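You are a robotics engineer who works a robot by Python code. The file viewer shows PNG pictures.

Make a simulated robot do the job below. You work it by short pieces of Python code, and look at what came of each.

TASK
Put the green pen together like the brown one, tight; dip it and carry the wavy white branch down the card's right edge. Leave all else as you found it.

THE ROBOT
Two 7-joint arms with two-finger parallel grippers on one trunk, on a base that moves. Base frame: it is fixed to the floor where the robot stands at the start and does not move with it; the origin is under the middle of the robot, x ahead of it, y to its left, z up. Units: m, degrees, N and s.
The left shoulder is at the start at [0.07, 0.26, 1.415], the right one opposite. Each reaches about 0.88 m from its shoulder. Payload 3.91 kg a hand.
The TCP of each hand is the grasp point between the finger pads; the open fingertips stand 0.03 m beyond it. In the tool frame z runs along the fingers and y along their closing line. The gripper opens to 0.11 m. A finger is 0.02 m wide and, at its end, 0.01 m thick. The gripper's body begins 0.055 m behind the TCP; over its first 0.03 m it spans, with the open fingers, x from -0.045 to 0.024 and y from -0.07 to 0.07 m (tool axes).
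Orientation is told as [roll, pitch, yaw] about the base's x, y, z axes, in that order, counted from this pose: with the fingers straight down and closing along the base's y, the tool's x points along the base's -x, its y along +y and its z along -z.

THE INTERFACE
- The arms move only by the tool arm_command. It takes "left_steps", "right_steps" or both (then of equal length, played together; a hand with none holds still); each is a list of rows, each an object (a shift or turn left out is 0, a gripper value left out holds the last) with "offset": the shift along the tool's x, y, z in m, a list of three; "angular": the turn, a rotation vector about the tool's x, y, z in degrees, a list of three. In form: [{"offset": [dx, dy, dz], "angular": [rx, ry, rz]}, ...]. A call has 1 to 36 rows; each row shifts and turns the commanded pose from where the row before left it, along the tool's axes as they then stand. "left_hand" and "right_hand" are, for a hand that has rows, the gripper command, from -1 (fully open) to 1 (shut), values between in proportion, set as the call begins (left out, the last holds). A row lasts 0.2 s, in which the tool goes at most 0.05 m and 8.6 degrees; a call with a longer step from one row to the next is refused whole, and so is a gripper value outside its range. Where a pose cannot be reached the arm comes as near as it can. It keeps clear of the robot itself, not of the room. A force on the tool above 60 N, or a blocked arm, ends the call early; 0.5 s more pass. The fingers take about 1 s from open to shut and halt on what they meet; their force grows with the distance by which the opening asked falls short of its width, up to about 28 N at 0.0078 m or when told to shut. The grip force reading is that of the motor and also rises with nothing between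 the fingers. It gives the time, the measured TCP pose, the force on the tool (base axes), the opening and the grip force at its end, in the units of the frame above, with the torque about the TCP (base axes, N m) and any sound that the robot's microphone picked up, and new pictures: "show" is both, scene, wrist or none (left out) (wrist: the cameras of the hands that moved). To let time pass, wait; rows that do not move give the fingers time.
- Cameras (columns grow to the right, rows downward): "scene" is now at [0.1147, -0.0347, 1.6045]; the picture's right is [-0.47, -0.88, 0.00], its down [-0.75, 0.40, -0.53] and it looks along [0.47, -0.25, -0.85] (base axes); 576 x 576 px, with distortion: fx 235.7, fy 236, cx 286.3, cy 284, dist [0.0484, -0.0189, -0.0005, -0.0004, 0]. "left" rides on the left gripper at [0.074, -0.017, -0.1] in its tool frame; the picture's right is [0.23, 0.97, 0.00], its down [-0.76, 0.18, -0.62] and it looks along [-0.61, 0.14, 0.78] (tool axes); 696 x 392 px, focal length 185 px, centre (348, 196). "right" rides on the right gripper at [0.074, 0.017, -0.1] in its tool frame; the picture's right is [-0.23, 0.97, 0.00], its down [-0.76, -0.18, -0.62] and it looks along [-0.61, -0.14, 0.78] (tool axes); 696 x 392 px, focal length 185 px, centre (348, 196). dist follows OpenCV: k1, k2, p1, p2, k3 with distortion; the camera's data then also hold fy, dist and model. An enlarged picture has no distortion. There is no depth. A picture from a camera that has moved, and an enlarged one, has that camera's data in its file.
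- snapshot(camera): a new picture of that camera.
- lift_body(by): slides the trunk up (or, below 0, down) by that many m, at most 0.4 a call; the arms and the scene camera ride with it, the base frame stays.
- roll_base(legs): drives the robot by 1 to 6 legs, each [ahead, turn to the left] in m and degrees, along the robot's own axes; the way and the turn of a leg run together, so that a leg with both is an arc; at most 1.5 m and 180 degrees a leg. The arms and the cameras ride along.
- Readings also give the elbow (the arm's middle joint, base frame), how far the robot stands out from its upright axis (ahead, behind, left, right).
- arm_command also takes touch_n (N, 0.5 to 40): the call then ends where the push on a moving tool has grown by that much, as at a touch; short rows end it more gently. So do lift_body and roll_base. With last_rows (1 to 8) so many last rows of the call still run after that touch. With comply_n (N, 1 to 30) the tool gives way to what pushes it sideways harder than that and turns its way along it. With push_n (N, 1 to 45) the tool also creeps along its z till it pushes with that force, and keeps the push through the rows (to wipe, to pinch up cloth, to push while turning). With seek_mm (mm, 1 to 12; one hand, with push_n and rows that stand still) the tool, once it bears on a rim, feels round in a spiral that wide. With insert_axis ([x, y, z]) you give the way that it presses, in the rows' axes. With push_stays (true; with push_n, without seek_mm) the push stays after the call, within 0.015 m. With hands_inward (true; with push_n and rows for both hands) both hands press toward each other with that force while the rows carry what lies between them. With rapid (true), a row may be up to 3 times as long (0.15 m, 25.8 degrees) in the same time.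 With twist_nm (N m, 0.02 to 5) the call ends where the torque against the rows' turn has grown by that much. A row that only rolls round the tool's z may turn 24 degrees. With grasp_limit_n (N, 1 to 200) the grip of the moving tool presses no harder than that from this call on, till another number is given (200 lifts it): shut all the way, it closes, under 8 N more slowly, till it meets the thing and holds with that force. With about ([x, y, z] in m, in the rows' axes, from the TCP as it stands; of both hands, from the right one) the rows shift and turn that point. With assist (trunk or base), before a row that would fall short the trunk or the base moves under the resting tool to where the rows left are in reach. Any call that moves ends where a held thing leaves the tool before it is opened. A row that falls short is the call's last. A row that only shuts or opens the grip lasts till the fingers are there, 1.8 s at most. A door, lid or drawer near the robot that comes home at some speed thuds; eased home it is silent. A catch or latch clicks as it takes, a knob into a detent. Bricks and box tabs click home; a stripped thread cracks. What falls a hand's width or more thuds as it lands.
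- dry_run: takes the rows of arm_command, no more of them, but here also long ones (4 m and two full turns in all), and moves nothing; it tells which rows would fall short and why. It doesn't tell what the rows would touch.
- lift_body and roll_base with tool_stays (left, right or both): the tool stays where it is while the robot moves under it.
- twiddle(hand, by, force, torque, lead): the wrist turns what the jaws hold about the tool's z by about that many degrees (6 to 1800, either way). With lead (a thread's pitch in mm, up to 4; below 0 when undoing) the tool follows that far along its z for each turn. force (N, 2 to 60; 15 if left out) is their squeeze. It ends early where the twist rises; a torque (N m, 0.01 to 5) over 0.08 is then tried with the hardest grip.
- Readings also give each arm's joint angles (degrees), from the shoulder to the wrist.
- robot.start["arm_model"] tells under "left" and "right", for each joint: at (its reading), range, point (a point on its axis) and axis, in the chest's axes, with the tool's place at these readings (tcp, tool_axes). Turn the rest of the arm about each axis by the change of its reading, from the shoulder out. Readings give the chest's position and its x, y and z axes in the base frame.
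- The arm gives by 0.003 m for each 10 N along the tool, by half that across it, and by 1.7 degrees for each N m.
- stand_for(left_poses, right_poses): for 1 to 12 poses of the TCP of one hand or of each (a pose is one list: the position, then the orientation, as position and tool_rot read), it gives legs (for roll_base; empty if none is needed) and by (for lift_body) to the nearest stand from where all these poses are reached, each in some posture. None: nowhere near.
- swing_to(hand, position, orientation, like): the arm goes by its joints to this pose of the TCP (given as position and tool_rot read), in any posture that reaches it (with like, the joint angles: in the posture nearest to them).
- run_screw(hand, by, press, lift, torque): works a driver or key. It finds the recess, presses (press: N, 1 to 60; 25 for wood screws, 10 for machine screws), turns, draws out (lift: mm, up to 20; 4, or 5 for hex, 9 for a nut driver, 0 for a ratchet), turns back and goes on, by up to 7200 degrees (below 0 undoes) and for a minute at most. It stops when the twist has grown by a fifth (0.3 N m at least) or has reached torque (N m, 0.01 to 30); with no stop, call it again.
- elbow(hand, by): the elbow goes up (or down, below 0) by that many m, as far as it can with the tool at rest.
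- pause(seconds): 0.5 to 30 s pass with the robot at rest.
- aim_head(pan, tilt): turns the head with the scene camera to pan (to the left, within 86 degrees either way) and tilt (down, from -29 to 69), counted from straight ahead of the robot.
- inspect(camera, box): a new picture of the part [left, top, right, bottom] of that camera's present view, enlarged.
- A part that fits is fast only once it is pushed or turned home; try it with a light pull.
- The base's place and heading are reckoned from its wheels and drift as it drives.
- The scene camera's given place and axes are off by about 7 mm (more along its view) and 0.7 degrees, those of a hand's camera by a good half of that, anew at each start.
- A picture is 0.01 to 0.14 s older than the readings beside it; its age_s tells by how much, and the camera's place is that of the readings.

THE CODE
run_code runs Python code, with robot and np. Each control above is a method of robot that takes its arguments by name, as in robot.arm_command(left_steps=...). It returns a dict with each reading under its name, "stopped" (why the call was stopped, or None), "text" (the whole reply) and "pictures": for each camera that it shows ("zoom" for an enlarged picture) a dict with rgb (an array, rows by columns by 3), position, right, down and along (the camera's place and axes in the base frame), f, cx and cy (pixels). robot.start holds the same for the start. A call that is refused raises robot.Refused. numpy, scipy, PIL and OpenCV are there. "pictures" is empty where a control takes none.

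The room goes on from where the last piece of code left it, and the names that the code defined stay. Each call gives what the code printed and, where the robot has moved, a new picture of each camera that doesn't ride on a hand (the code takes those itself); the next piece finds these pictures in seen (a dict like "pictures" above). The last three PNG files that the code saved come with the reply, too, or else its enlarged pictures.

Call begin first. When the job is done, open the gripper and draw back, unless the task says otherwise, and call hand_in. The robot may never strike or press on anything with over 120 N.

Request:
begin()

```text
The code runs in /workdir/runs/start0.
clock: 0.0
left_position: [0.4551, 0.0466, 0.8862]
left_tool_rot: [0.0, 0.0, 0.0]
left_ft_force: [-0.5, 0.1, -0.1]
left_ft_torque: [-0.03, 0.01, 0.0]
left_width: 0.1099
left_finger_force: 0.0
left_joint angles: [13.5, -7.5, -28.0, 83.8, -0.9, -99.1, 29.8]
left_elbow: [0.1835, 0.1978, 1.0601]
right_position: [0.4706, -0.3973, 0.8861]
right_tool_rot: [0.1, 0.0, 0.1]
right_ft_force: [-0.2, 0.0, 0.6]
right_ft_torque: [0.02, 0.02, 0.01]
right_width: 0.1099
right_finger_force: 0.0
right_joint angles: [12.0, 4.0, 18.8, 87.7, -0.7, -100.3, -18.5]
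right_elbow: [0.1776, -0.2984, 1.0546]
trunk travel left (down, up): [-0.925, 0.015]
robot x, y, heading: [-0.0047, -0.0044, -0.1]
stands out: [0.519, 0.284, 0.324, 0.468]
chest position: [0.0004, 0.0006, 1.4157]
chest axes: [[1.0, 0.0, -0.0001], [0.0, 1.0, 0.0001], [0.0001, -0.0001, 1.0]]
head pan, tilt: [-28.1, 58.1]
at 0 s; pictures: scene
```

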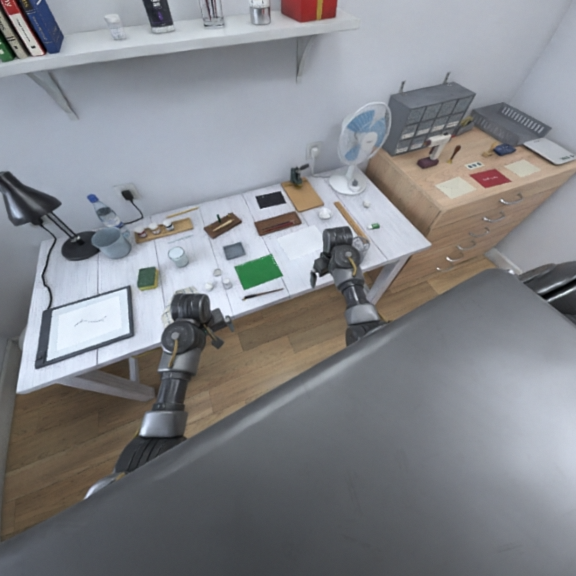

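```python
from PIL import Image
def save(p,name):
    Image.fromarray(p['rgb']).save(name)
print(robot.start.keys())
print(robot.start['arm_model'])
for i,b in enumerate([[130,170,260,300],[220,160,350,310],[20,200,180,380]]):
    r=robot.inspect(camera='scene',box=b)
    print(r['text'])
    save(r['pictures']['zoom'],f'z{i}.png')
```

```text
dict_keys(['stopped', 'text', 'clock', 'left_position', 'left_tool_rot', 'left_ft_force', 'left_ft_torque', 'left_width', 'left_finger_force', 'left_joint angles', 'left_elbow', 'right_position', 'right_tool_rot', 'right_ft_force', 'right_ft_torque', 'right_width', 'right_finger_force', 'right_joint angles', 'right_elbow', 'trunk travel left (down, up)', 'robot x, y, heading', 'stands out', 'chest position', 'chest axes', 'head pan, tilt', 'pictures', 'arm_model'])
{'left': {'at': [13.45, -7.47, -28.0, 83.78, -0.88, -99.13, 29.78], 'range': [[-66.0, 170.0], [-23.0, 147.0], [-147.0, 147.0], [2.0, 144.0], [-84.0, 84.0], [-115.0, 115.0], [-172.0, 172.0]], 'point': [[0.0698, 0.188, 0.0001], [0.0698, 0.2603, 0.0001], [0.096, 0.2455, -0.1094], [0.1833, 0.1966, -0.3566], [0.3882, 0.0835, -0.3504], [0.4547, 0.0455, -0.338], [0.4547, 0.0455, -0.393]], 'axis': [[0.0, -1.0, 0.0001], [0.9725, 0.0, 0.2328], [-0.2308, 0.1301, 0.9643], [-0.4833, -0.8754, 0.0025], [-0.1379, 0.0789, 0.9873], [-0.4966, -0.868, 0.0], [-0.0001, 0.0001, 1.0]], 'slides': [False, False, False, False, False, False, False], 'tcp': [0.4547, 0.0455, -0.528], 'tool_axes': [[-1.0, -0.0001, -0.0001], [-0.0001, 1.0, -0.0001], [0.0001, -0.0001, -1.0]]}, 'right': {'at': [12.03, 4.01, 18.75, 87.65, -0.7, -100.31, -18.47], 'range': [[-66.0, 170.0], [-23.0, 147.0], [-147.0, 147.0], [2.0, 144.0], [-84.0, 84.0], [-115.0, 115.0], [-172.0, 172.0]], 'point': [[0.0698, -0.1876, 0.0001], [0.0698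, -0.26, 0.0001], [0.0934, -0.2679, -0.1106], [0.1771, -0.2964, -0.3623], [0.398, -0.3732, -0.3511], [0.4703, -0.3974, -0.3372], [0.4704, -0.3974, -0.3922]], 'axis': [[0.0, -1.0, 0.0001], [-0.978, 0.0, -0.2085], [0.208, -0.0701, -0.9756], [-0.3282, -0.9446, -0.0021], [0.1701, -0.0569, -0.9838], [-0.3168, -0.9485, 0.0001], [0.0003, -0.0002, -1.0]], 'slides': [False, False, False, False, False, False, False], 'tcp': [0.4704, -0.3974, -0.5272], 'tool_axes': [[-1.0, 0.0, -0.0003], [0.0, 1.0, -0.0002], [0.0003, -0.0002, -1.0]]}}
4.48 times; it has an f, cx and cy of its own
3.89 times; it has an f, cx and cy of its own
3.25 times; it has an f, cx and cy of its own
at 0 s; pictures: z0.png, z1.png, z2.png
```

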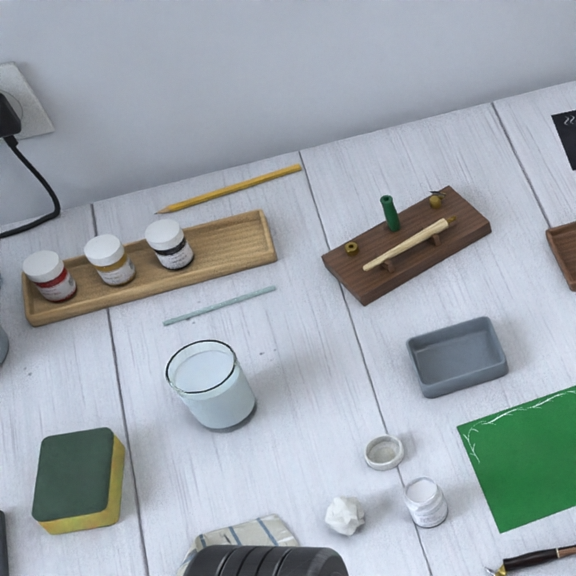

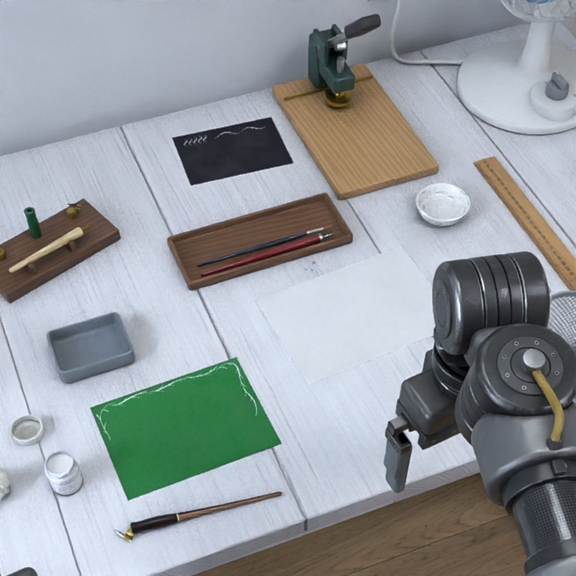

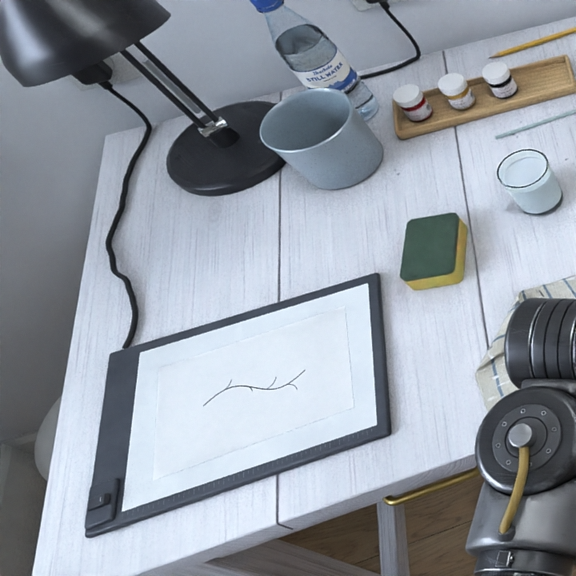

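```python
for i,b in enumerate([[200,205,250,255],[230,248,290,308]]):
    r=robot.inspect(camera='scene',box=b)
    print(r['text'])
    save(r['pictures']['zoom'],f'z{i}.png')
l=robot.snapshot(camera='left');r=robot.snapshot(camera='right')
print(l['text']);print({k:v for k,v in l['pictures']['left'].items() if k!='rgb'})
Image.fromarray(np.vstack([l['pictures']['left']['rgb'],r['pictures']['right']['rgb']])).save('z2.png')
```

```text
11.61 times; it has an f, cx and cy of its own
9.62 times; it has an f, cx and cy of its own
taken
{'position': array([0.3827, 0.0297, 0.9861]), 'right': array([-2.275e-01,  9.737e-01,  9.000e-04]), 'down': array([0.7605, 0.177 , 0.6247]), 'along': array([ 0.6082,  0.1428, -0.7808]), 'f': 185.2, 'cx': 348.0, 'cy': 196.0, 'age_s': 0.031}
at 0 s; pictures: z0.png, z1.png, z2.png
```

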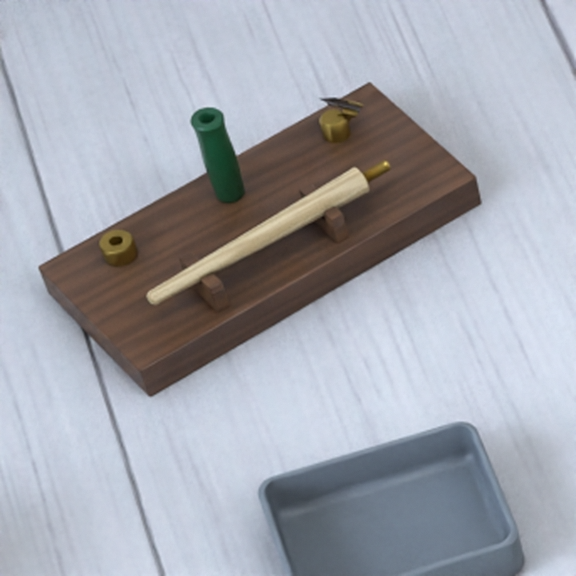

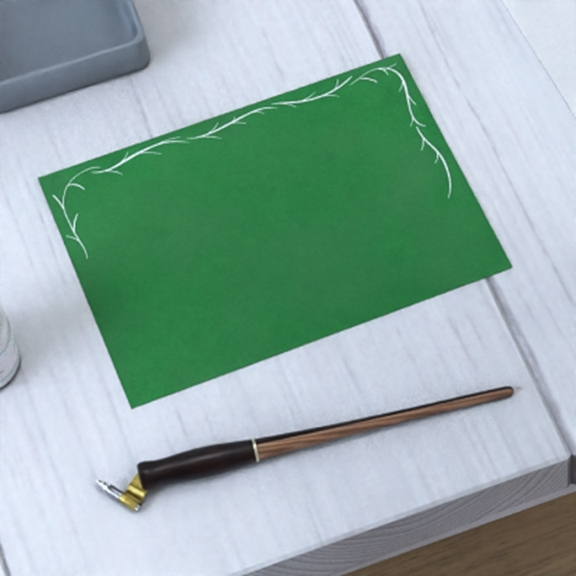

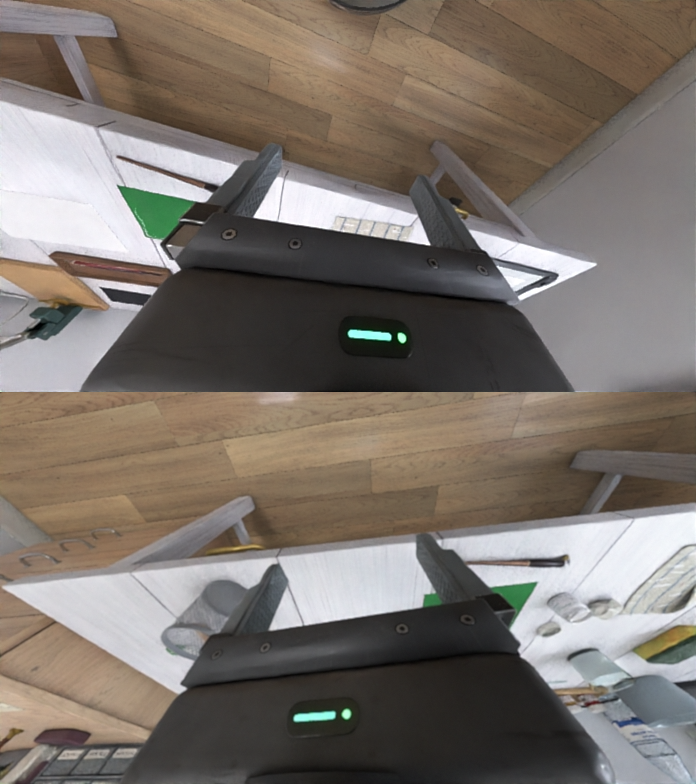

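```python
import cv2, json
from scipy.spatial.transform import Rotation as Rot
R0=np.array([[-1,0,0],[0,1,0],[0,0,-1.]])
def rpy2R(rpy): return Rot.from_euler('xyz',rpy,degrees=True).as_matrix()@R0
def R2rpy(R): return Rot.from_matrix(R@R0.T).as_euler('xyz',degrees=True)
def ray(p,u,v):
    if p.get('dist') is not None:
        K=np.array([[p['f'],0,p['cx']],[0,p.get('fy',p['f']),p['cy']],[0,0,1]])
        x,y=cv2.undistortPoints(np.array([[[u,v]]],float),K,np.array(p['dist'],float))[0,0]
    else:
        x=(u-p['cx'])/p['f'];y=(v-p['cy'])/p.get('fy',p['f'])
    d=np.array(p['along'])+x*np.array(p['right'])+y*np.array(p['down'])
    return np.array(p['position'],float),d/np.linalg.norm(d)
def atz(p,u,v,z):
    o,d=ray(p,u,v);return o+d*(z-o[2])/d[2]
def proj(p,X):
    X=np.array(X,float)-p['position']
    M=np.array([p['right'],p['down'],p['along']]).T
    c=np.linalg.solve(M,X)
    x,y=c[0]/c[2],c[1]/c[2]
    if p.get('dist') is not None:
        k1,k2,p1,p2,k3=p['dist'];r2=x*x+y*y
        f=1+k1*r2+k2*r2*r2+k3*r2**3
        x,y=x*f+2*p1*x*y+p2*(r2+2*x*x),y*f+p1*(r2+2*y*y)+2*p2*x*y
    return np.array([p['cx']+p['f']*x,p['cy']+p.get('fy',p['f'])*y])
def tri(rays):
    A=np.zeros((3,3));b=np.zeros(3)
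    for o,d in rays:
        P=np.eye(3)-np.outer(d,d);A+=P;b+=P@o
    X=np.linalg.solve(A,b)
    return X,[np.linalg.norm(np.cross(X-o,d)) for o,d in rays]
np.set_printoptions(precision=4,suppress=True)
zs=robot.inspect(camera='scene',box=[230,248,290,308])['pictures']['zoom']
print({k:v for k,v in zs.items() if k!='rgb'})
print({k:v for k,v in robot.start['pictures']['scene'].items() if k!='rgb'})
zl=robot.inspect(camera='left',box=[100,130,230,260])['pictures']['zoom']
zr=robot.inspect(camera='right',box=[450,130,580,260])['pictures']['zoom']
save(zl,'z0.png');save(zr,'z1.png')
print({k:v for k,v in zl.items() if k!='rgb'},zl['rgb'].shape)
```

```text
{'position': array([ 0.1147, -0.0347,  1.6045]), 'right': array([-0.4717, -0.8818,  0.    ]), 'down': array([-0.7483,  0.4003, -0.529 ]), 'along': array([ 0.4665, -0.2495, -0.8486]), 'f': 2268.5, 'cx': 540.0, 'cy': 345.5, 'age_s': 0.03}
{'position': array([ 0.1147, -0.0347,  1.6045]), 'right': array([-0.4717, -0.8818,  0.    ]), 'down': array([-0.7483,  0.4003, -0.529 ]), 'along': array([ 0.4665, -0.2495, -0.8486]), 'f': 235.7, 'cx': 286.3, 'cy': 284.0, 'fy': 236.0, 'dist': array([ 0.0484, -0.0189, -0.0005, -0.0004,  0.    ]), 'model': 'radial', 'age_s': 0.03}
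{'position': array([0.3827, 0.0297, 0.9861]), 'right': array([-0.2275,  0.9737,  0.0009]), 'down': array([0.7605, 0.177 , 0.6247]), 'along': array([ 0.6082,  0.1428, -0.7808]), 'f': 558.5, 'cx': 899.8, 'cy': 199.0, 'age_s': 0.031} (392, 696, 3)
at 0 s; pictures: z0.png, z1.png
```

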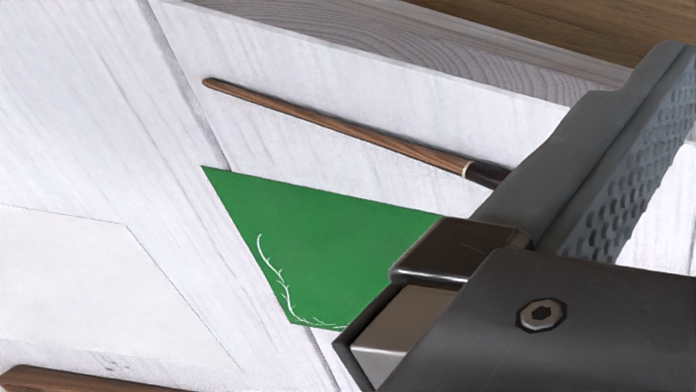

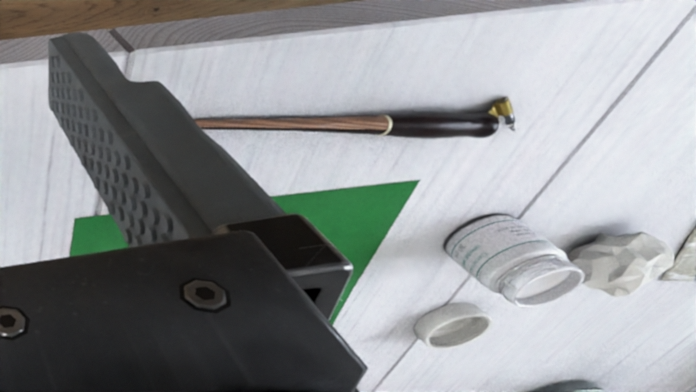

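```python
print(tri([ray(zs,512,267),ray(zl,201,165),ray(zr,75,218)]))
print(tri([ray(zs,132,408),ray(zr,419,180)]))
print(tri([ray(zs,400,54),ray(zl,290,322)]))
print(tri([ray(zs,256,450),ray(zl,467,169),ray(zr,388,125)]))
print(tri([ray(zs,514,390),ray(zl,203,82)]))
```

```text
(array([ 0.6352, -0.2968,  0.7397]), [np.float64(0.001690461873189435), np.float64(0.0016547434932696506), np.float64(0.000306732845109935)])
(array([ 0.6456, -0.1147,  0.7426]), [np.float64(0.0008462383990915565), np.float64(0.0008462383990914996)])
(array([ 0.7716, -0.3069,  0.7401]), [np.float64(0.0016148080360831817), np.float64(0.0016148080360833391)])
(array([ 0.5972, -0.1515,  0.7499]), [np.float64(0.002058919392886942), np.float64(0.001555770544569681), np.float64(0.0006861238761369043)])
(array([ 0.5765, -0.267 ,  0.7415]), [np.float64(0.0021695966471954645), np.float64(0.0021695966471956423)])
at 0 s; pictures: none, as the robot has not moved
```

```python
za=robot.inspect(camera='scene',box=[200,205,250,255])['pictures']['zoom']
for n,(u,v,z) in dict(c1=(40,268,.756),c2=(370,83,.756),c3=(477,178,.756),c4=(147,370,.756),c4b=(151,395,.74),gripb=(229,193,.756),griptop=(207,118,.81),ring=(117,241,.764),nibh=(335,120,.766),tail=(152,297,.768),studend=(387,165,.768),sh=(360,180,.768)).items():
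    print(n,atz(za,u,v,z))
for n,(u,v,z) in dict(k1=(39,178,.74),k2=(400,54,.74),k3=(512,267,.74),k4=(132,408,.74),bend=(449,197,.74),edge1=(570,457,.74),edge2=(240,573,.74),nib=(96,480,.745),pe=(514,390,.745)).items():
    print(n,atz(zs,u,v,z))
zb=robot.inspect(camera='scene',box=[195,255,245,305])['pictures']['zoom'];save(zb,'z0.png')
zc=robot.inspect(camera='scene',box=[210,210,242,242])['pictures']['zoom'];save(zc,'z1.png')
zd=robot.inspect(camera='scene',box=[248,185,308,245])['pictures']['zoom'];save(zd,'z2.png')
```

```text
c1 [ 1.059  -0.0764  0.756 ]
c2 [ 1.1002 -0.2429  0.756 ]
c3 [ 1.0213 -0.2622  0.756 ]
c4 [ 0.9811 -0.0976  0.756 ]
c4b [ 0.9831 -0.0956  0.74  ]
gripb [ 1.0638 -0.1631  0.756 ]
griptop [ 1.0497 -0.1619  0.81  ]
ring [ 1.05   -0.1099  0.764 ]
nibh [ 1.0737 -0.2182  0.766 ]
tail [ 1.0073 -0.112   0.768 ]
studend [ 1.0343 -0.2276  0.768 ]
sh [ 1.0312 -0.2139  0.768 ]
k1 [ 0.7831 -0.1247  0.74  ]
k2 [ 0.7701 -0.3077  0.74  ]
k3 [ 0.6334 -0.2976  0.74  ]
k4 [ 0.6462 -0.1147  0.74  ]
bend [ 0.6823 -0.29    0.74  ]
edge1 [ 0.5333 -0.2734  0.74  ]
edge2 [ 0.5498 -0.1236  0.74  ]
nib [ 0.6172 -0.0866  0.745 ]
pe [ 0.5722 -0.2664  0.745 ]
at 0 s; pictures: z0.png, z1.png, z2.png
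```

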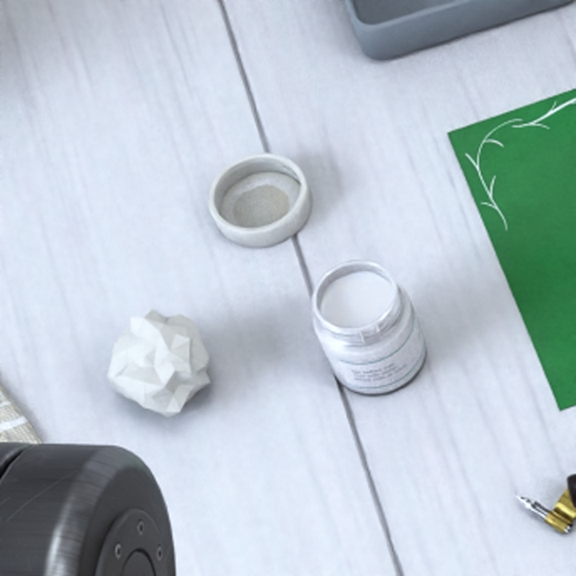

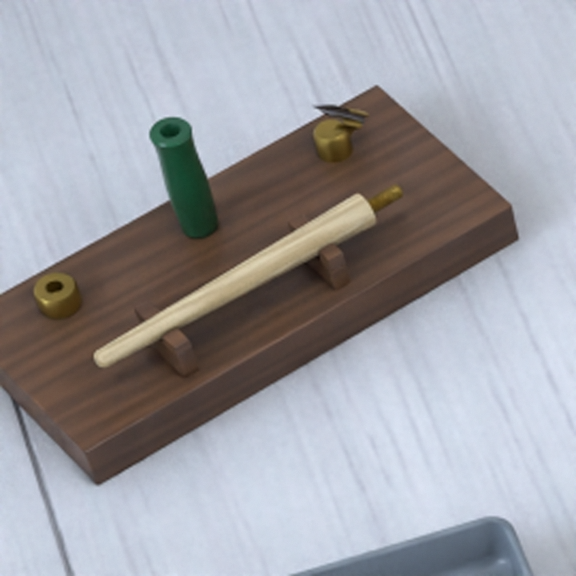

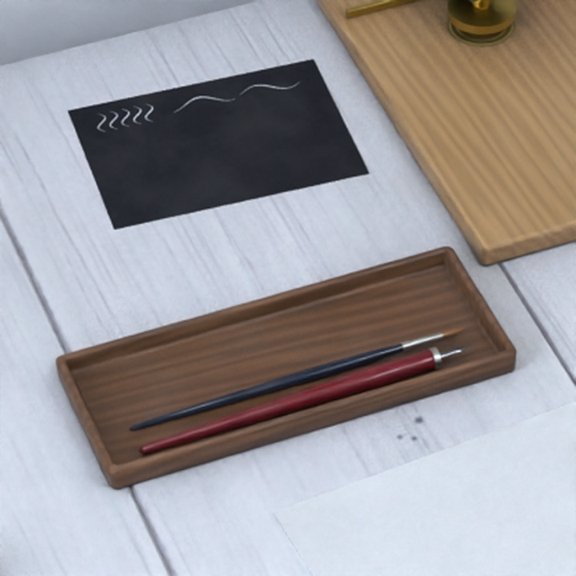

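```python
S={'r':robot.start}
def upd(r):
    if 'left_position' in r: S['r']=r
    return r
def pose(h):
    r=S['r'];return np.array(r[h+'_position'],float),rpy2R(r[h+'_tool_rot'])
def rows_between(p0,Ra,p1,Rb,step=0.04,ang=7.5,n=None):
    rv=Rot.from_matrix(Ra.T@Rb).as_rotvec()
    if n is None: n=max(1,int(np.ceil(np.linalg.norm(p1-p0)/step)),int(np.ceil(np.degrees(np.linalg.norm(rv))/ang)))
    rows=[];R=Ra.copy()
    for i in range(n):
        rows.append({'offset':(R.T@(p1-p0)/n).tolist(),'angular':np.degrees(rv/n).tolist()})
        R=R@Rot.from_rotvec(rv/n).as_matrix()
    return rows
def st(h,r=None):
    r=r or S['r']
    print(h,'t',r['clock'],'p',r[h+'_position'],'rpy',r[h+'_tool_rot'],'F',r[h+'_ft_force'],'T',r[h+'_ft_torque'],'w',r[h+'_width'],'gf',r[h+'_finger_force'],'q',r[h+'_joint angles'],'stop:',r['stopped'])
def extra(r):
    keys=[k for k in r.keys() if k not in ('text','pictures','stopped')]
    for line in r['text'].split('\n'):
        if not any(line.startswith(k+':') for k in robot.start.keys()): print('   >',line)
def cmd(h,rows,grip=None,quiet=False,**kw):
    a={h+'_steps':rows}
    if grip is not None: a[h+'_hand']=grip
    r=upd(robot.arm_command(**a,**kw))
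    if not quiet or r['stopped']: st(h,r);extra(r)
    return r
def move(h,p=None,R=None,d=None,step=0.04,ang=7.5,grip=None,quiet=False,**kw):
    p0,Ra=pose(h)
    p1=p0.copy() if p is None else np.array(p,float)
    if d is not None: p1=p1+np.array(d,float)
    Rb=Ra if R is None else (rpy2R(R) if np.ndim(R)==1 else R)
    rows=rows_between(p0,Ra,p1,Rb,step,ang)
    for i in range(0,len(rows),36):
        r=cmd(h,rows[i:i+36],grip if i==0 else None,quiet=quiet or i+36<len(rows),**kw)
        if r['stopped']: break
    return r
def dry(h,p,R):
    p0,Ra=pose(h);Rb=rpy2R(R) if np.ndim(R)==1 else R
    rows=rows_between(p0,Ra,np.array(p,float),Rb,0.05,8.5)
    if len(rows)>36: rows=rows_between(p0,Ra,np.array(p,float),Rb,n=36)
    r=robot.dry_run(**{h+'_steps':rows});print(r['text']);return r
def snap(c): return robot.snapshot(camera=c)['pictures'][c]
def zoom(c,box): return robot.inspect(camera=c,box=[float(b) for b in box])['pictures']['zoom']
move('right',d=[0,0,0.10])
move('left',p=[0.455,0.10,0.99],R=[0,0,-130])
save(snap('left'),'z0.png')
```

```text
right t 1.8 p [0.4718, -0.3982, 0.9101] rpy [0.1, 0.0, 0.1] F [-0.1, 0.2, -0.4] T [0.02, -0.02, -0.01] w 0.1099 gf 0.1 q [14.7, 13.7, -5.1, 86.1, 56.1, -107.5, -53.3] stop: None
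   > right hand out of reach, approached as far as the arm can: row 1 (row 1: the arm would meet the robot's body; short by 0.011 m and 0.0 degrees)
   > right joints allow a turn about the tool's z of: [0.0, -200.0]
left t 2.8 p [0.4546, 0.0546, 0.9059] rpy [-0.2, -0.2, -25.4] F [-0.3, 0.8, -0.8] T [0.01, -0.03, 0.02] w 0.1099 gf 0.2 q [12.6, -8.4, -22.6, 88.1, -11.7, -103.0, 10.0] stop: None
   > left hand out of reach, approached as far as the arm can: row 4 (row 4: the arm would meet the robot's body; short by 0.003 m and 4.0 degrees)
   > left joints allow a turn about the tool's z of: [0.0, -220.0]
at 3 s; pictures: scene, z0.png
```

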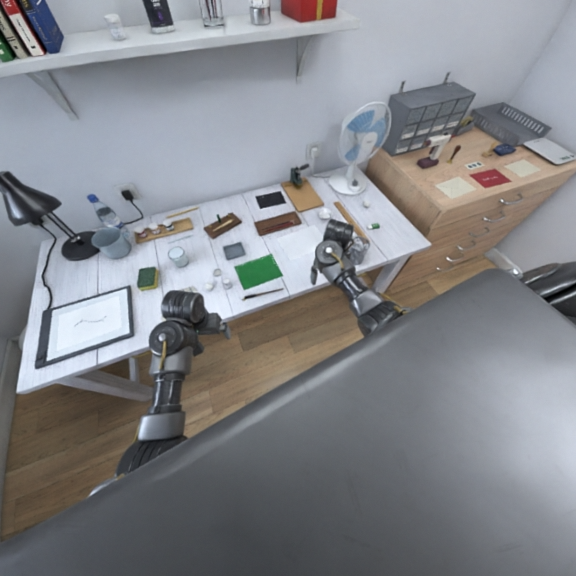

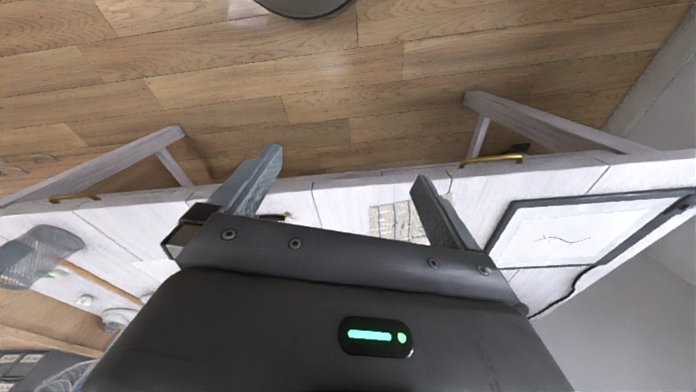

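```python
move('left',p=[0.455,0.10,0.87],R=[0,0,0])
dry('left',[0.43,0.15,0.86],[0,0,150])
move('left',p=[0.43,0.15,0.86],R=[0,0,150])
pl=snap('left');save(pl,'z0.png')
```

```text
left t 4.0 p [0.4559, 0.1016, 0.8719] rpy [0.5, 0.1, 0.0] F [0.4, -0.1, -0.4] T [-0.04, -0.03, 0.03] w 0.1099 gf 0.0 q [10.8, -4.3, -21.7, 86.1, -2.2, -98.0, 24.2] stop: None
   > left joints allow a turn about the tool's z of: [130.0, -210.0]
every row is in reach
left t 8.7 p [0.4301, 0.1506, 0.859] rpy [0.3, 0.2, 150.2] F [-0.1, 0.8, -0.2] T [-0.04, 0.02, -0.03] w 0.1099 gf 0.0 q [11.5, 1.5, -36.5, 86.0, 63.1, -99.3, 123.1] stop: None
   > left joints allow a turn about the tool's z of: [330.0, -60.0]
at 9 s; pictures: scene, z0.png
```

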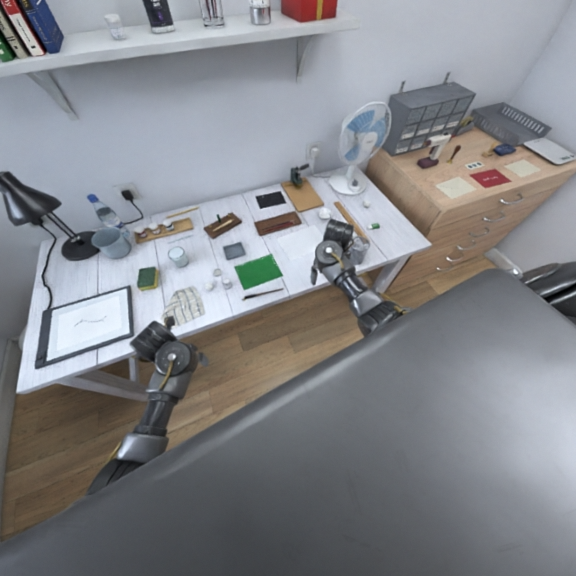

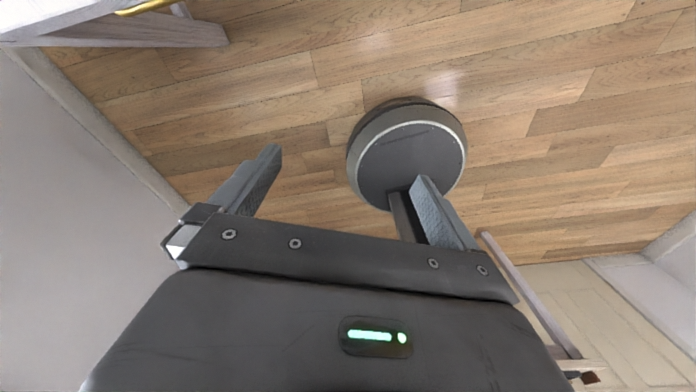

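```python
for u,v in [(406,104),(350,160),(464,150),(398,192),(408,240)]:
    print([atz(pl,u,v,z) for z in (0.15,0.25,0.3)])
AM=robot.start['arm_model']
def fk(h,q,chest=None,full=False):
    m=AM[h];T=np.eye(4);pts=[]
    for i in range(7):
        a=np.array(m['axis'][i]);a=a/np.linalg.norm(a);p=np.array(m['point'][i])
        pts.append((T@np.r_[p,1])[:3])
        Rm=Rot.from_rotvec(a*np.radians(q[i]-m['at'][i])).as_matrix()
        M=np.eye(4);M[:3,:3]=Rm;M[:3,3]=p-Rm@p
        T=T@M
    p=(T@np.r_[m['tcp'],1])[:3];R=T[:3,:3]@np.array(m['tool_axes']).T
    if chest is None:
        c=np.array(S['r']['chest position']);A=np.array(S['r']['chest axes']).T
    else: c,A=chest
    if full: return c+A@p,A@R,[c+A@x for x in pts]
    return c+A@p,A@R
for h in ('left','right'):
    p,R=fk(h,S['r'][h+'_joint angles']);print(p,R2rpy(R),S['r'][h+'_position'],S['r'][h+'_tool_rot'])
print(robot.stand_for(right_poses=[[1.06,-0.16,0.80,0,0,0],[0.66,-0.29,0.80,0,0,0]],left_poses=[[1.05,-0.11,0.78,0,0,0]])['text'])
```

```text
[array([ 0.269 , -0.0468,  0.15  ]), array([ 0.2979, -0.0248,  0.25  ]), array([ 0.3123, -0.0138,  0.3   ])]
[array([0.0959, 0.2374, 0.15  ]), array([0.1461, 0.2242, 0.25  ]), array([0.1712, 0.2177, 0.3   ])]
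[array([-0.0088, -0.2872,  0.15  ]), array([ 0.0544, -0.2355,  0.25  ]), array([ 0.086 , -0.2096,  0.3   ])]
[array([-0.167 ,  0.0395,  0.15  ]), array([-0.0842,  0.0508,  0.25  ]), array([-0.0429,  0.0565,  0.3   ])]
[array([-0.6049,  0.0256,  0.15  ]), array([-0.468 ,  0.0386,  0.25  ]), array([-0.3995,  0.0452,  0.3   ])]
[0.4291 0.151  0.8591] [  0.309    0.1418 150.1048] [0.4301, 0.1506, 0.859] [0.3, 0.2, 150.2]
[ 0.4717 -0.3963  0.9101] [ 0.0342 -0.0052  0.0452] [0.472, -0.3981, 0.9099] [0.1, 0.0, 0.1]
legs: [[0.0, -18.4], [0.4743, 0.0], [0.0, 18.4]]
by: -0.2
at 9 s; pictures: scene
```

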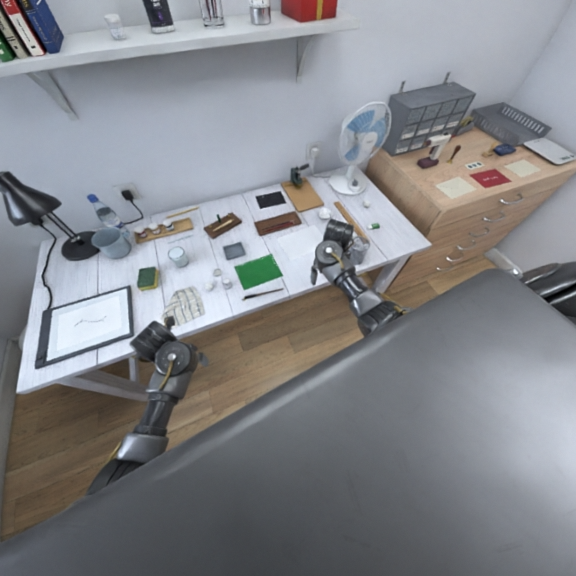

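```python
move('left',p=[0.45,0.18,0.86],R=[0,0,0])
dry('left',[0.50,0.20,1.0],[0,-40,0])
dry('right',[0.50,-0.22,1.0],[0,-40,0])
```

```text
left t 13.4 p [0.4492, 0.1788, 0.8614] rpy [0.3, 0.2, -0.1] F [0.3, 0.1, 0.5] T [0.01, 0.0, -0.01] w 0.1099 gf 0.0 q [6.9, -1.4, -11.8, 90.1, -2.0, -97.2, 13.7] stop: None
   > left joints allow a turn about the tool's z of: [240.0, -220.0]
every row is in reach
every row is in reach
at 13 s; pictures: scene
```

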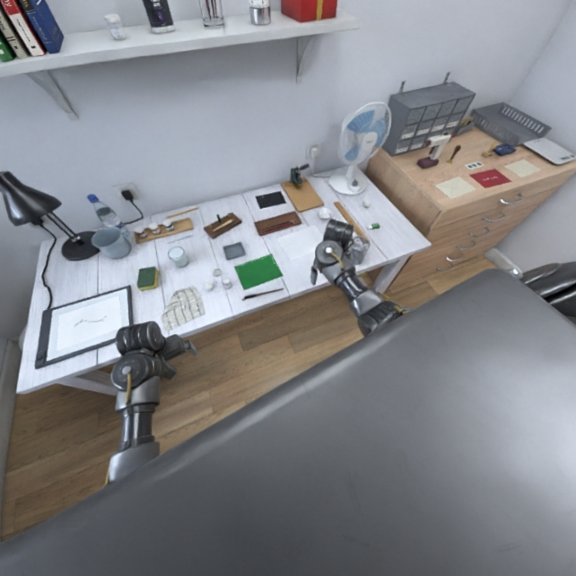

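```python
move('left',p=[0.50,0.20,1.0],R=[0,-40,0])
move('right',p=[0.50,-0.22,1.0],R=[0,-40,0])
r=upd(robot.roll_base(legs=[[0,-40],[0.22,0],[0,34]]));print(r['text'])
r=upd(robot.aim_head(pan=0,tilt=55))
```

```text
left t 15.1 p [0.5015, 0.2032, 0.9995] rpy [-0.4, -39.9, 0.4] F [-0.4, -0.4, -0.8] T [-0.01, 0.02, 0.0] w 0.1099 gf 0.1 q [8.5, 23.7, -35.9, 117.4, 8.3, -78.5, 34.3] stop: None
   > left joints allow a turn about the tool's z of: [350.0, -150.0]
right t 17.6 p [0.4992, -0.2191, 0.9996] rpy [-0.2, -39.8, 0.0] F [-1.0, 0.4, 0.2] T [0.04, 0.01, 0.01] w 0.1099 gf 0.1 q [1.8, -8.1, -12.8, 116.6, 56.0, -72.6, -49.5] stop: None
   > right joints allow a turn about the tool's z of: [0.0, -350.0]
clock: 23.1
left_position: [0.6899, 0.0109, 0.9981]
left_tool_rot: [-0.4, -40.1, -5.7]
left_ft_force: [0.5, -0.7, 0.8]
left_ft_torque: [0.01, -0.01, -0.02]
left_width: 0.1099
left_finger_force: 0.1
left_joint angles: [8.2, 23.4, -35.3, 117.5, 8.0, -78.5, 33.9]
left_elbow: [0.3563, 0.2363, 1.0675]
right_position: [0.6431, -0.4074, 1.0]
right_tool_rot: [-0.2, -39.8, -6.0]
right_ft_force: [0.3, -0.1, 0.1]
right_ft_torque: [0.01, 0.01, -0.01]
right_width: 0.1099
right_finger_force: 0.0
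right_joint angles: [1.9, -7.9, -13.3, 116.5, 56.8, -72.7, -49.7]
right_elbow: [0.258, -0.3514, 1.0416]
trunk travel left (down, up): [-0.925, 0.015]
robot x, y, heading: [0.1697, -0.1394, -6.2]
stands out: [0.527, 0.284, 0.471, 0.324]
chest position: [0.1696, -0.1381, 1.416]
chest axes: [[0.9944, -0.1053, 0.0], [0.1053, 0.9944, -0.0004], [0.0001, 0.0004, 1.0]]
head pan, tilt: [-28.1, 58.1]
at 24 s; pictures: scene
```

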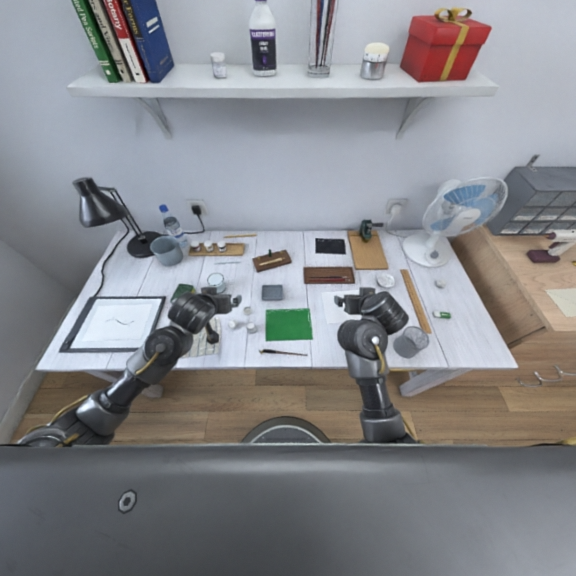

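```python
sc=seen['scene']
print('jar',atz(sc,251,328,0.76),'lid',atz(sc,248,311,0.745),'glass',atz(sc,216,282,0.80))
dry('right',[0.64,-0.14,0.83],[0,0,-6])
move('right',p=[0.64,-0.14,0.83],R=[0,0,-6])
pr=snap('right');save(pr,'z0.png')
uv=proj(pr,[0.605,-0.12,0.746]);print(uv)
z1=zoom('right',[uv[0]-70,uv[1]-40,uv[0]+70,uv[1]+40]);save(z1,'z1.png')
```

```text
jar [ 0.6968 -0.0571  0.76  ] lid [ 0.7813 -0.0446  0.745 ] glass [0.9032 0.0799 0.8   ]
right hand would fall short: row 7 (row 7: the arm would meet the robot's body; short by 0.021 m and 3.0 degrees; another posture of the arm reaches the last pose; with assist the robot looks for a place from which the rows are in reach)
right t 29.4 p [0.6408, -0.1579, 0.8387] rpy [0.0, -2.6, -5.7] F [0.5, 0.5, 0.3] T [-0.02, -0.03, 0.01] w 0.1099 gf 0.0 q [26.9, -10.2, -37.2, 56.3, -40.1, -79.2, 77.2] stop: None
   > right hand out of reach, approached as far as the arm can: row 8 (row 8: the arm would meet the robot's body; short by 0.017 m and 2.0 degrees)
   > right joints allow a turn about the tool's z of: [0.0, -350.0]
[372.2593  85.1289]
at 29 s; pictures: scene, z0.png, z1.png
```

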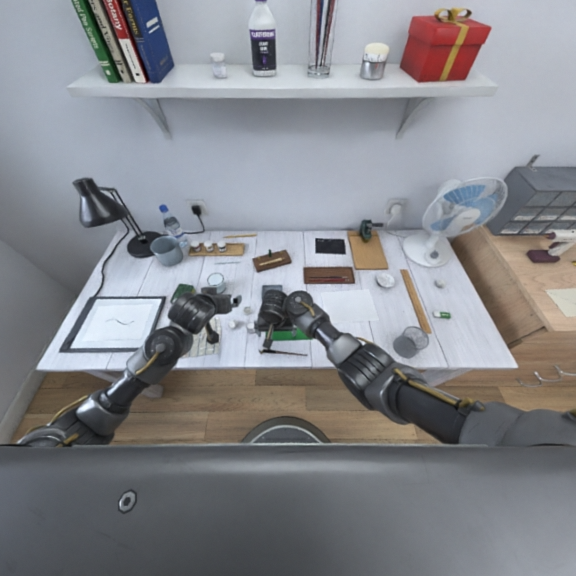

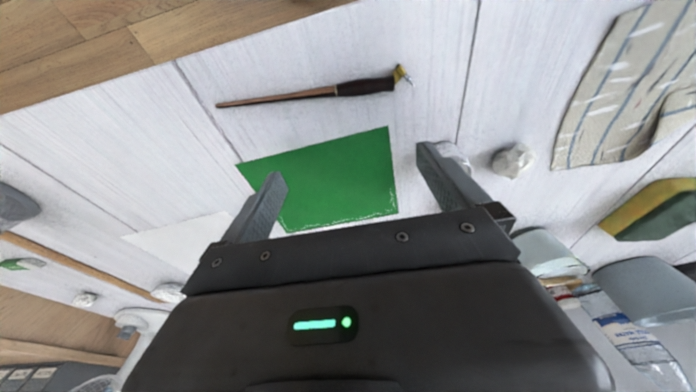

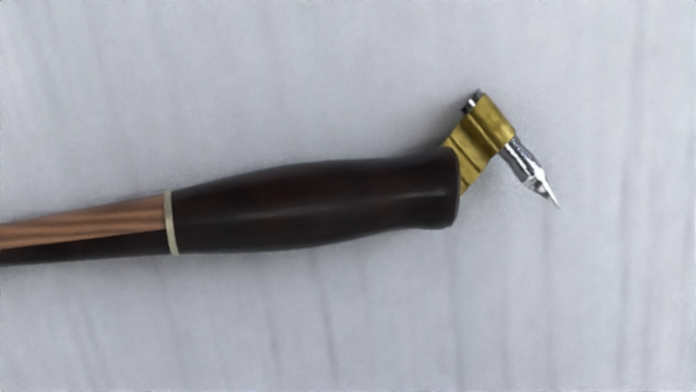

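```python
brownA=z1
brownB=zoom('right',[210,50,420,130]);save(brownB,'z0.png')
cardA=zoom('right',[225,115,410,240]);save(cardA,'z1.png')
cardS=zoom('scene',[255,298,325,368]);save(cardS,'z2.png')
for n,(u,v) in dict(ring=(170,223),gripend=(459,187),nibtip=(559,208),nibback=(472,98),g1=(166,192),g2=(176,254),m1=(300,160),m2=(307,248),n1=(405,157),n2=(409,227),e1=(447,147),e2=(451,228)).items():
    print(n,atz(brownA,u,v,0.747))
```

```text
ring [ 0.5983 -0.1521  0.747 ]
gripend [ 0.61   -0.1007  0.747 ]
nibtip [ 0.6193 -0.084   0.747 ]
nibback [ 0.5975 -0.0964  0.747 ]
g1 [ 0.5935 -0.1509  0.747 ]
g2 [ 0.6035 -0.1529  0.747 ]
m1 [ 0.5966 -0.1267  0.747 ]
m2 [ 0.6106 -0.1293  0.747 ]
n1 [ 0.6022 -0.109   0.747 ]
n2 [ 0.6133 -0.1106  0.747 ]
e1 [ 0.6032 -0.1017  0.747 ]
e2 [ 0.616  -0.1032  0.747 ]
at 29 s; pictures: z0.png, z1.png, z2.png
```

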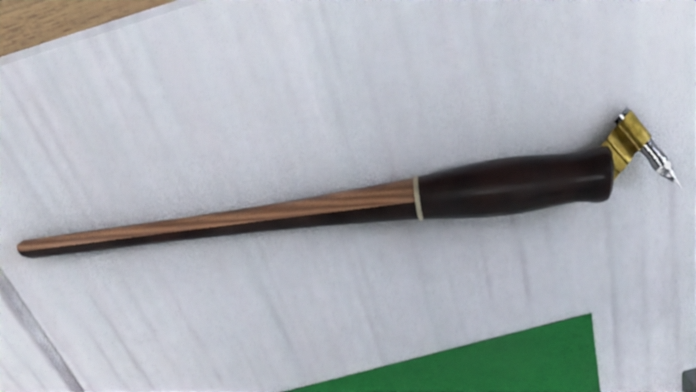

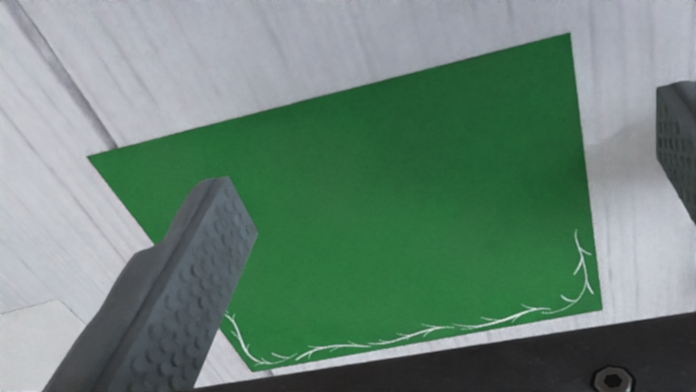

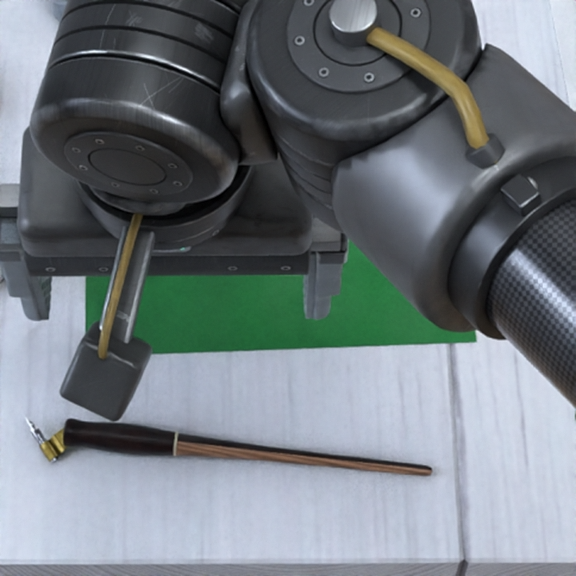

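```python
s0=robot.start['pictures']['scene']
print('shelf',tri([ray(s0,359,28),ray(sc,497,95)]))
print('wall/table',atz(sc,288,231,0.74))
move('right',p=[0.62,-0.42,0.97],R=[0,-35,-6])
move('left',p=[0.66,0.05,0.99],R=[0,-40,-6])
r=upd(robot.roll_base(legs=[[0.27,0]]));print(r['text'])
z=zoom('scene',[230,260,330,340]);save(z,'z0.png')
```

```text
shelf (array([ 1.0155, -0.7928,  1.3677]), [np.float64(0.0009454068400453166), np.float64(0.0009454068400450144)])
wall/table [ 1.2455 -0.2628  0.74  ]
right t 31.5 p [0.6195, -0.4189, 0.9695] rpy [0.1, -34.5, -6.4] F [0.0, -0.8, -0.1] T [0.0, 0.01, 0.04] w 0.1099 gf 0.1 q [7.4, 23.9, -20.3, 115.5, -50.6, -76.6, 79.5] stop: None
   > right joints allow a turn about the tool's z of: [220.0, -340.0]
left t 32.4 p [0.6614, 0.05, 0.988] rpy [0.1, -39.9, -6.2] F [0.1, -0.5, -0.6] T [0.0, -0.01, -0.01] w 0.1099 gf 0.1 q [-1.8, 23.3, -24.7, 121.6, 2.6, -74.9, 30.9] stop: None
   > left joints allow a turn about the tool's z of: [340.0, -100.0]
clock: 34.5
left_position: [0.9235, 0.0194, 0.9893]
left_tool_rot: [0.2, -40.1, -6.1]
left_ft_force: [0.3, 0.8, -0.2]
left_ft_torque: [-0.02, -0.01, 0.01]
left_width: 0.1099
left_finger_force: 0.0
left_joint angles: [-1.8, 23.4, -24.9, 121.7, 2.8, -75.0, 30.9]
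left_elbow: [0.5643, 0.2177, 1.0651]
right_position: [0.8848, -0.4489, 0.9702]
right_tool_rot: [0.0, -34.5, -6.4]
right_ft_force: [0.4, 0.4, -0.4]
right_ft_torque: [0.0, 0.01, 0.02]
right_width: 0.1099
right_finger_force: 0.0
right_joint angles: [7.4, 23.9, -20.3, 115.4, -50.6, -76.7, 79.4]
right_elbow: [0.5373, -0.5832, 1.0715]
trunk travel left (down, up): [-0.926, 0.014]
robot x, y, heading: [0.4392, -0.1672, -6.0]
stands out: [0.5, 0.284, 0.474, 0.478]
chest position: [0.433, -0.1706, 1.416]
chest axes: [[0.9945, -0.105, 0.0023], [0.105, 0.9945, 0.0], [-0.0023, 0.0003, 1.0]]
head pan, tilt: [0.0, 54.9]
at 34 s; pictures: scene, z0.png
```

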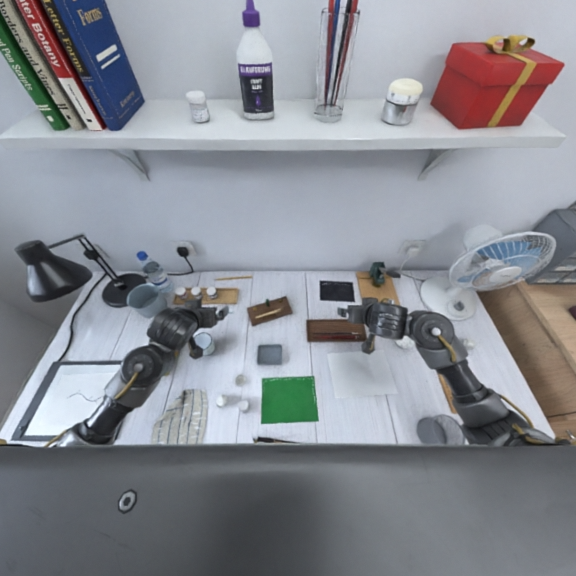

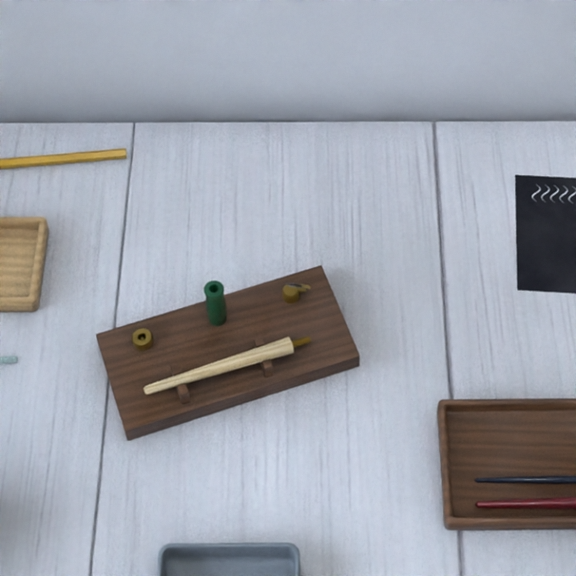

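```python
r=upd(robot.lift_body(by=-0.14,tool_stays='both'));st('left');st('right');extra(r)
print(r['chest position'])
dry('right',[1.07,-0.22,0.87],[0,-10,10])
```

```text
left t 36.0 p [0.9253, 0.0199, 0.9897] rpy [0.2, -39.9, -6.1] F [0.1, -0.1, -1.1] T [0.0, 0.01, -0.01] w 0.1099 gf 0.1 q [-3.0, 15.7, -15.6, 126.2, -2.2, -81.0, 24.1] stop: None
right t 36.0 p [0.8852, -0.4503, 0.9696] rpy [0.0, -34.4, -6.3] F [0.1, 0.3, -0.2] T [-0.01, -0.01, -0.01] w 0.1099 gf 0.0 q [4.3, -3.4, 12.7, 119.1, -73.3, -86.5, 60.8] stop: None
   > right hand out of reach, approached as far as the arm can: row 1
[0.4375, -0.1695, 1.3848]
every row is in reach
at 36 s; pictures: scene
```

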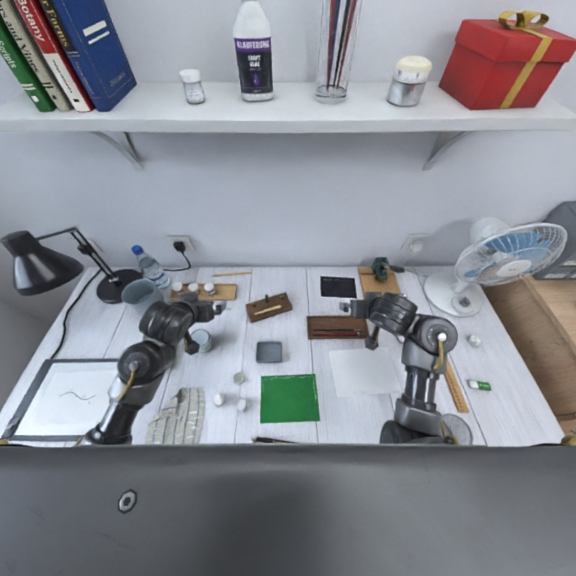

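```python
move('right',p=[1.07,-0.22,0.87],R=[0,-10,10])
pr=snap('right');save(pr,'z0.png')
def look(c,X,half=58,pic=None):
    p=pic or snap(c);uv=proj(p,X);H,W=p['rgb'].shape[:2]
    hw=half;hh=half*H/W
    u=min(max(uv[0],hw),W-hw);v=min(max(uv[1],hh),H-hh)
    return zoom(c,[u-hw,v-hh,u+hw,v+hh])
v1=look('right',[1.045,-0.17,0.77],110);save(v1,'z1.png')
v2=look('right',[1.06,-0.215,0.77],45);save(v2,'z2.png')
```

```text
right t 38.3 p [1.0713, -0.2193, 0.8681] rpy [0.0, -10.0, 9.9] F [-0.6, 0.7, -0.2] T [-0.02, -0.01, 0.01] w 0.1099 gf 0.1 q [52.7, -16.2, -33.1, 18.7, -27.4, -58.4, 43.1] stop: None
   > right joints allow a turn about the tool's z of: [50.0, -220.0]
at 38 s; pictures: scene, z0.png, z1.png, z2.png
```

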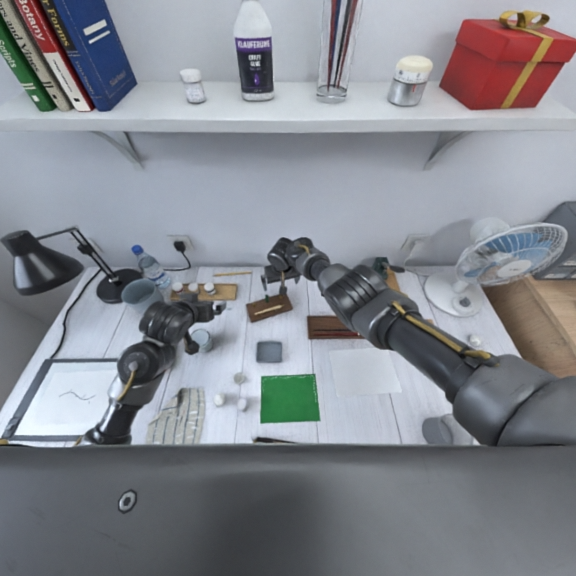

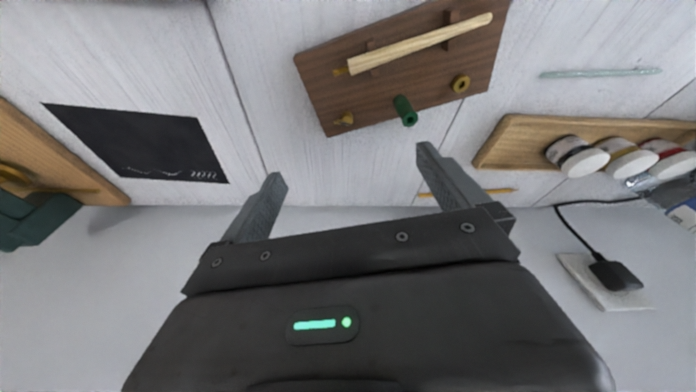

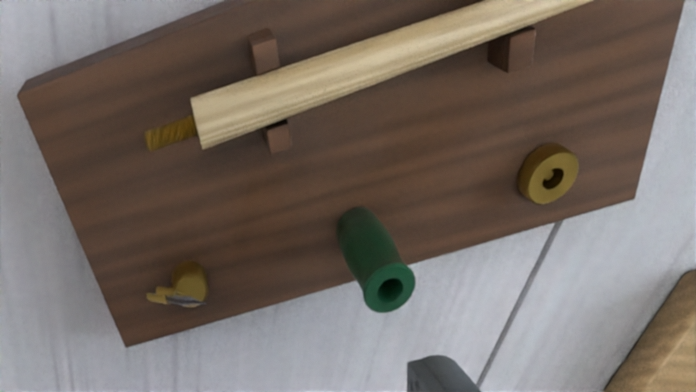

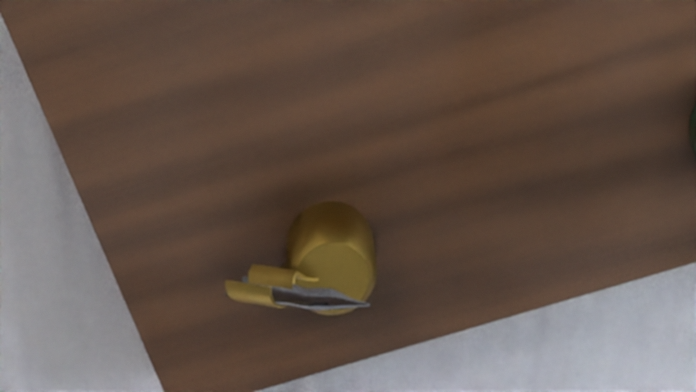

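```python
V={'a':v1,'a2':v2}
move('left',p=[0.97,0.05,1.06],R=[0,-55,-6])
r=upd(robot.lift_body(by=-0.08,tool_stays='right'));st('left');st('right');extra(r);print(r['chest position'])
dry('right',[1.02,-0.20,0.84],[0,-30,14])
```

```text
left t 39.6 p [0.9703, 0.0485, 1.0593] rpy [0.2, -54.9, -6.1] F [0.4, 0.0, 0.7] T [-0.01, 0.01, 0.01] w 0.1099 gf 0.1 q [-1.5, 10.0, 0.0, 129.5, -17.5, -72.0, 25.1] stop: None
   > left joints allow a turn about the tool's z of: [220.0, -90.0]
left t 41.4 p [0.9697, 0.0495, 0.9796] rpy [0.1, -54.9, -6.0] F [1.1, 0.2, 0.7] T [0.02, -0.01, 0.03] w 0.1099 gf 0.0 q [-1.4, 9.5, 0.6, 129.4, -18.5, -71.8, 25.3] stop: None
right t 41.4 p [1.071, -0.2193, 0.8675] rpy [0.1, -10.1, 9.9] F [0.5, -0.7, 0.0] T [0.0, 0.01, 0.0] w 0.1099 gf 0.1 q [49.8, -13.1, -24.7, 41.1, -45.8, -77.5, 56.6] stop: None
[0.4359, -0.168, 1.3052]
every row is in reach
at 41 s; pictures: scene
```

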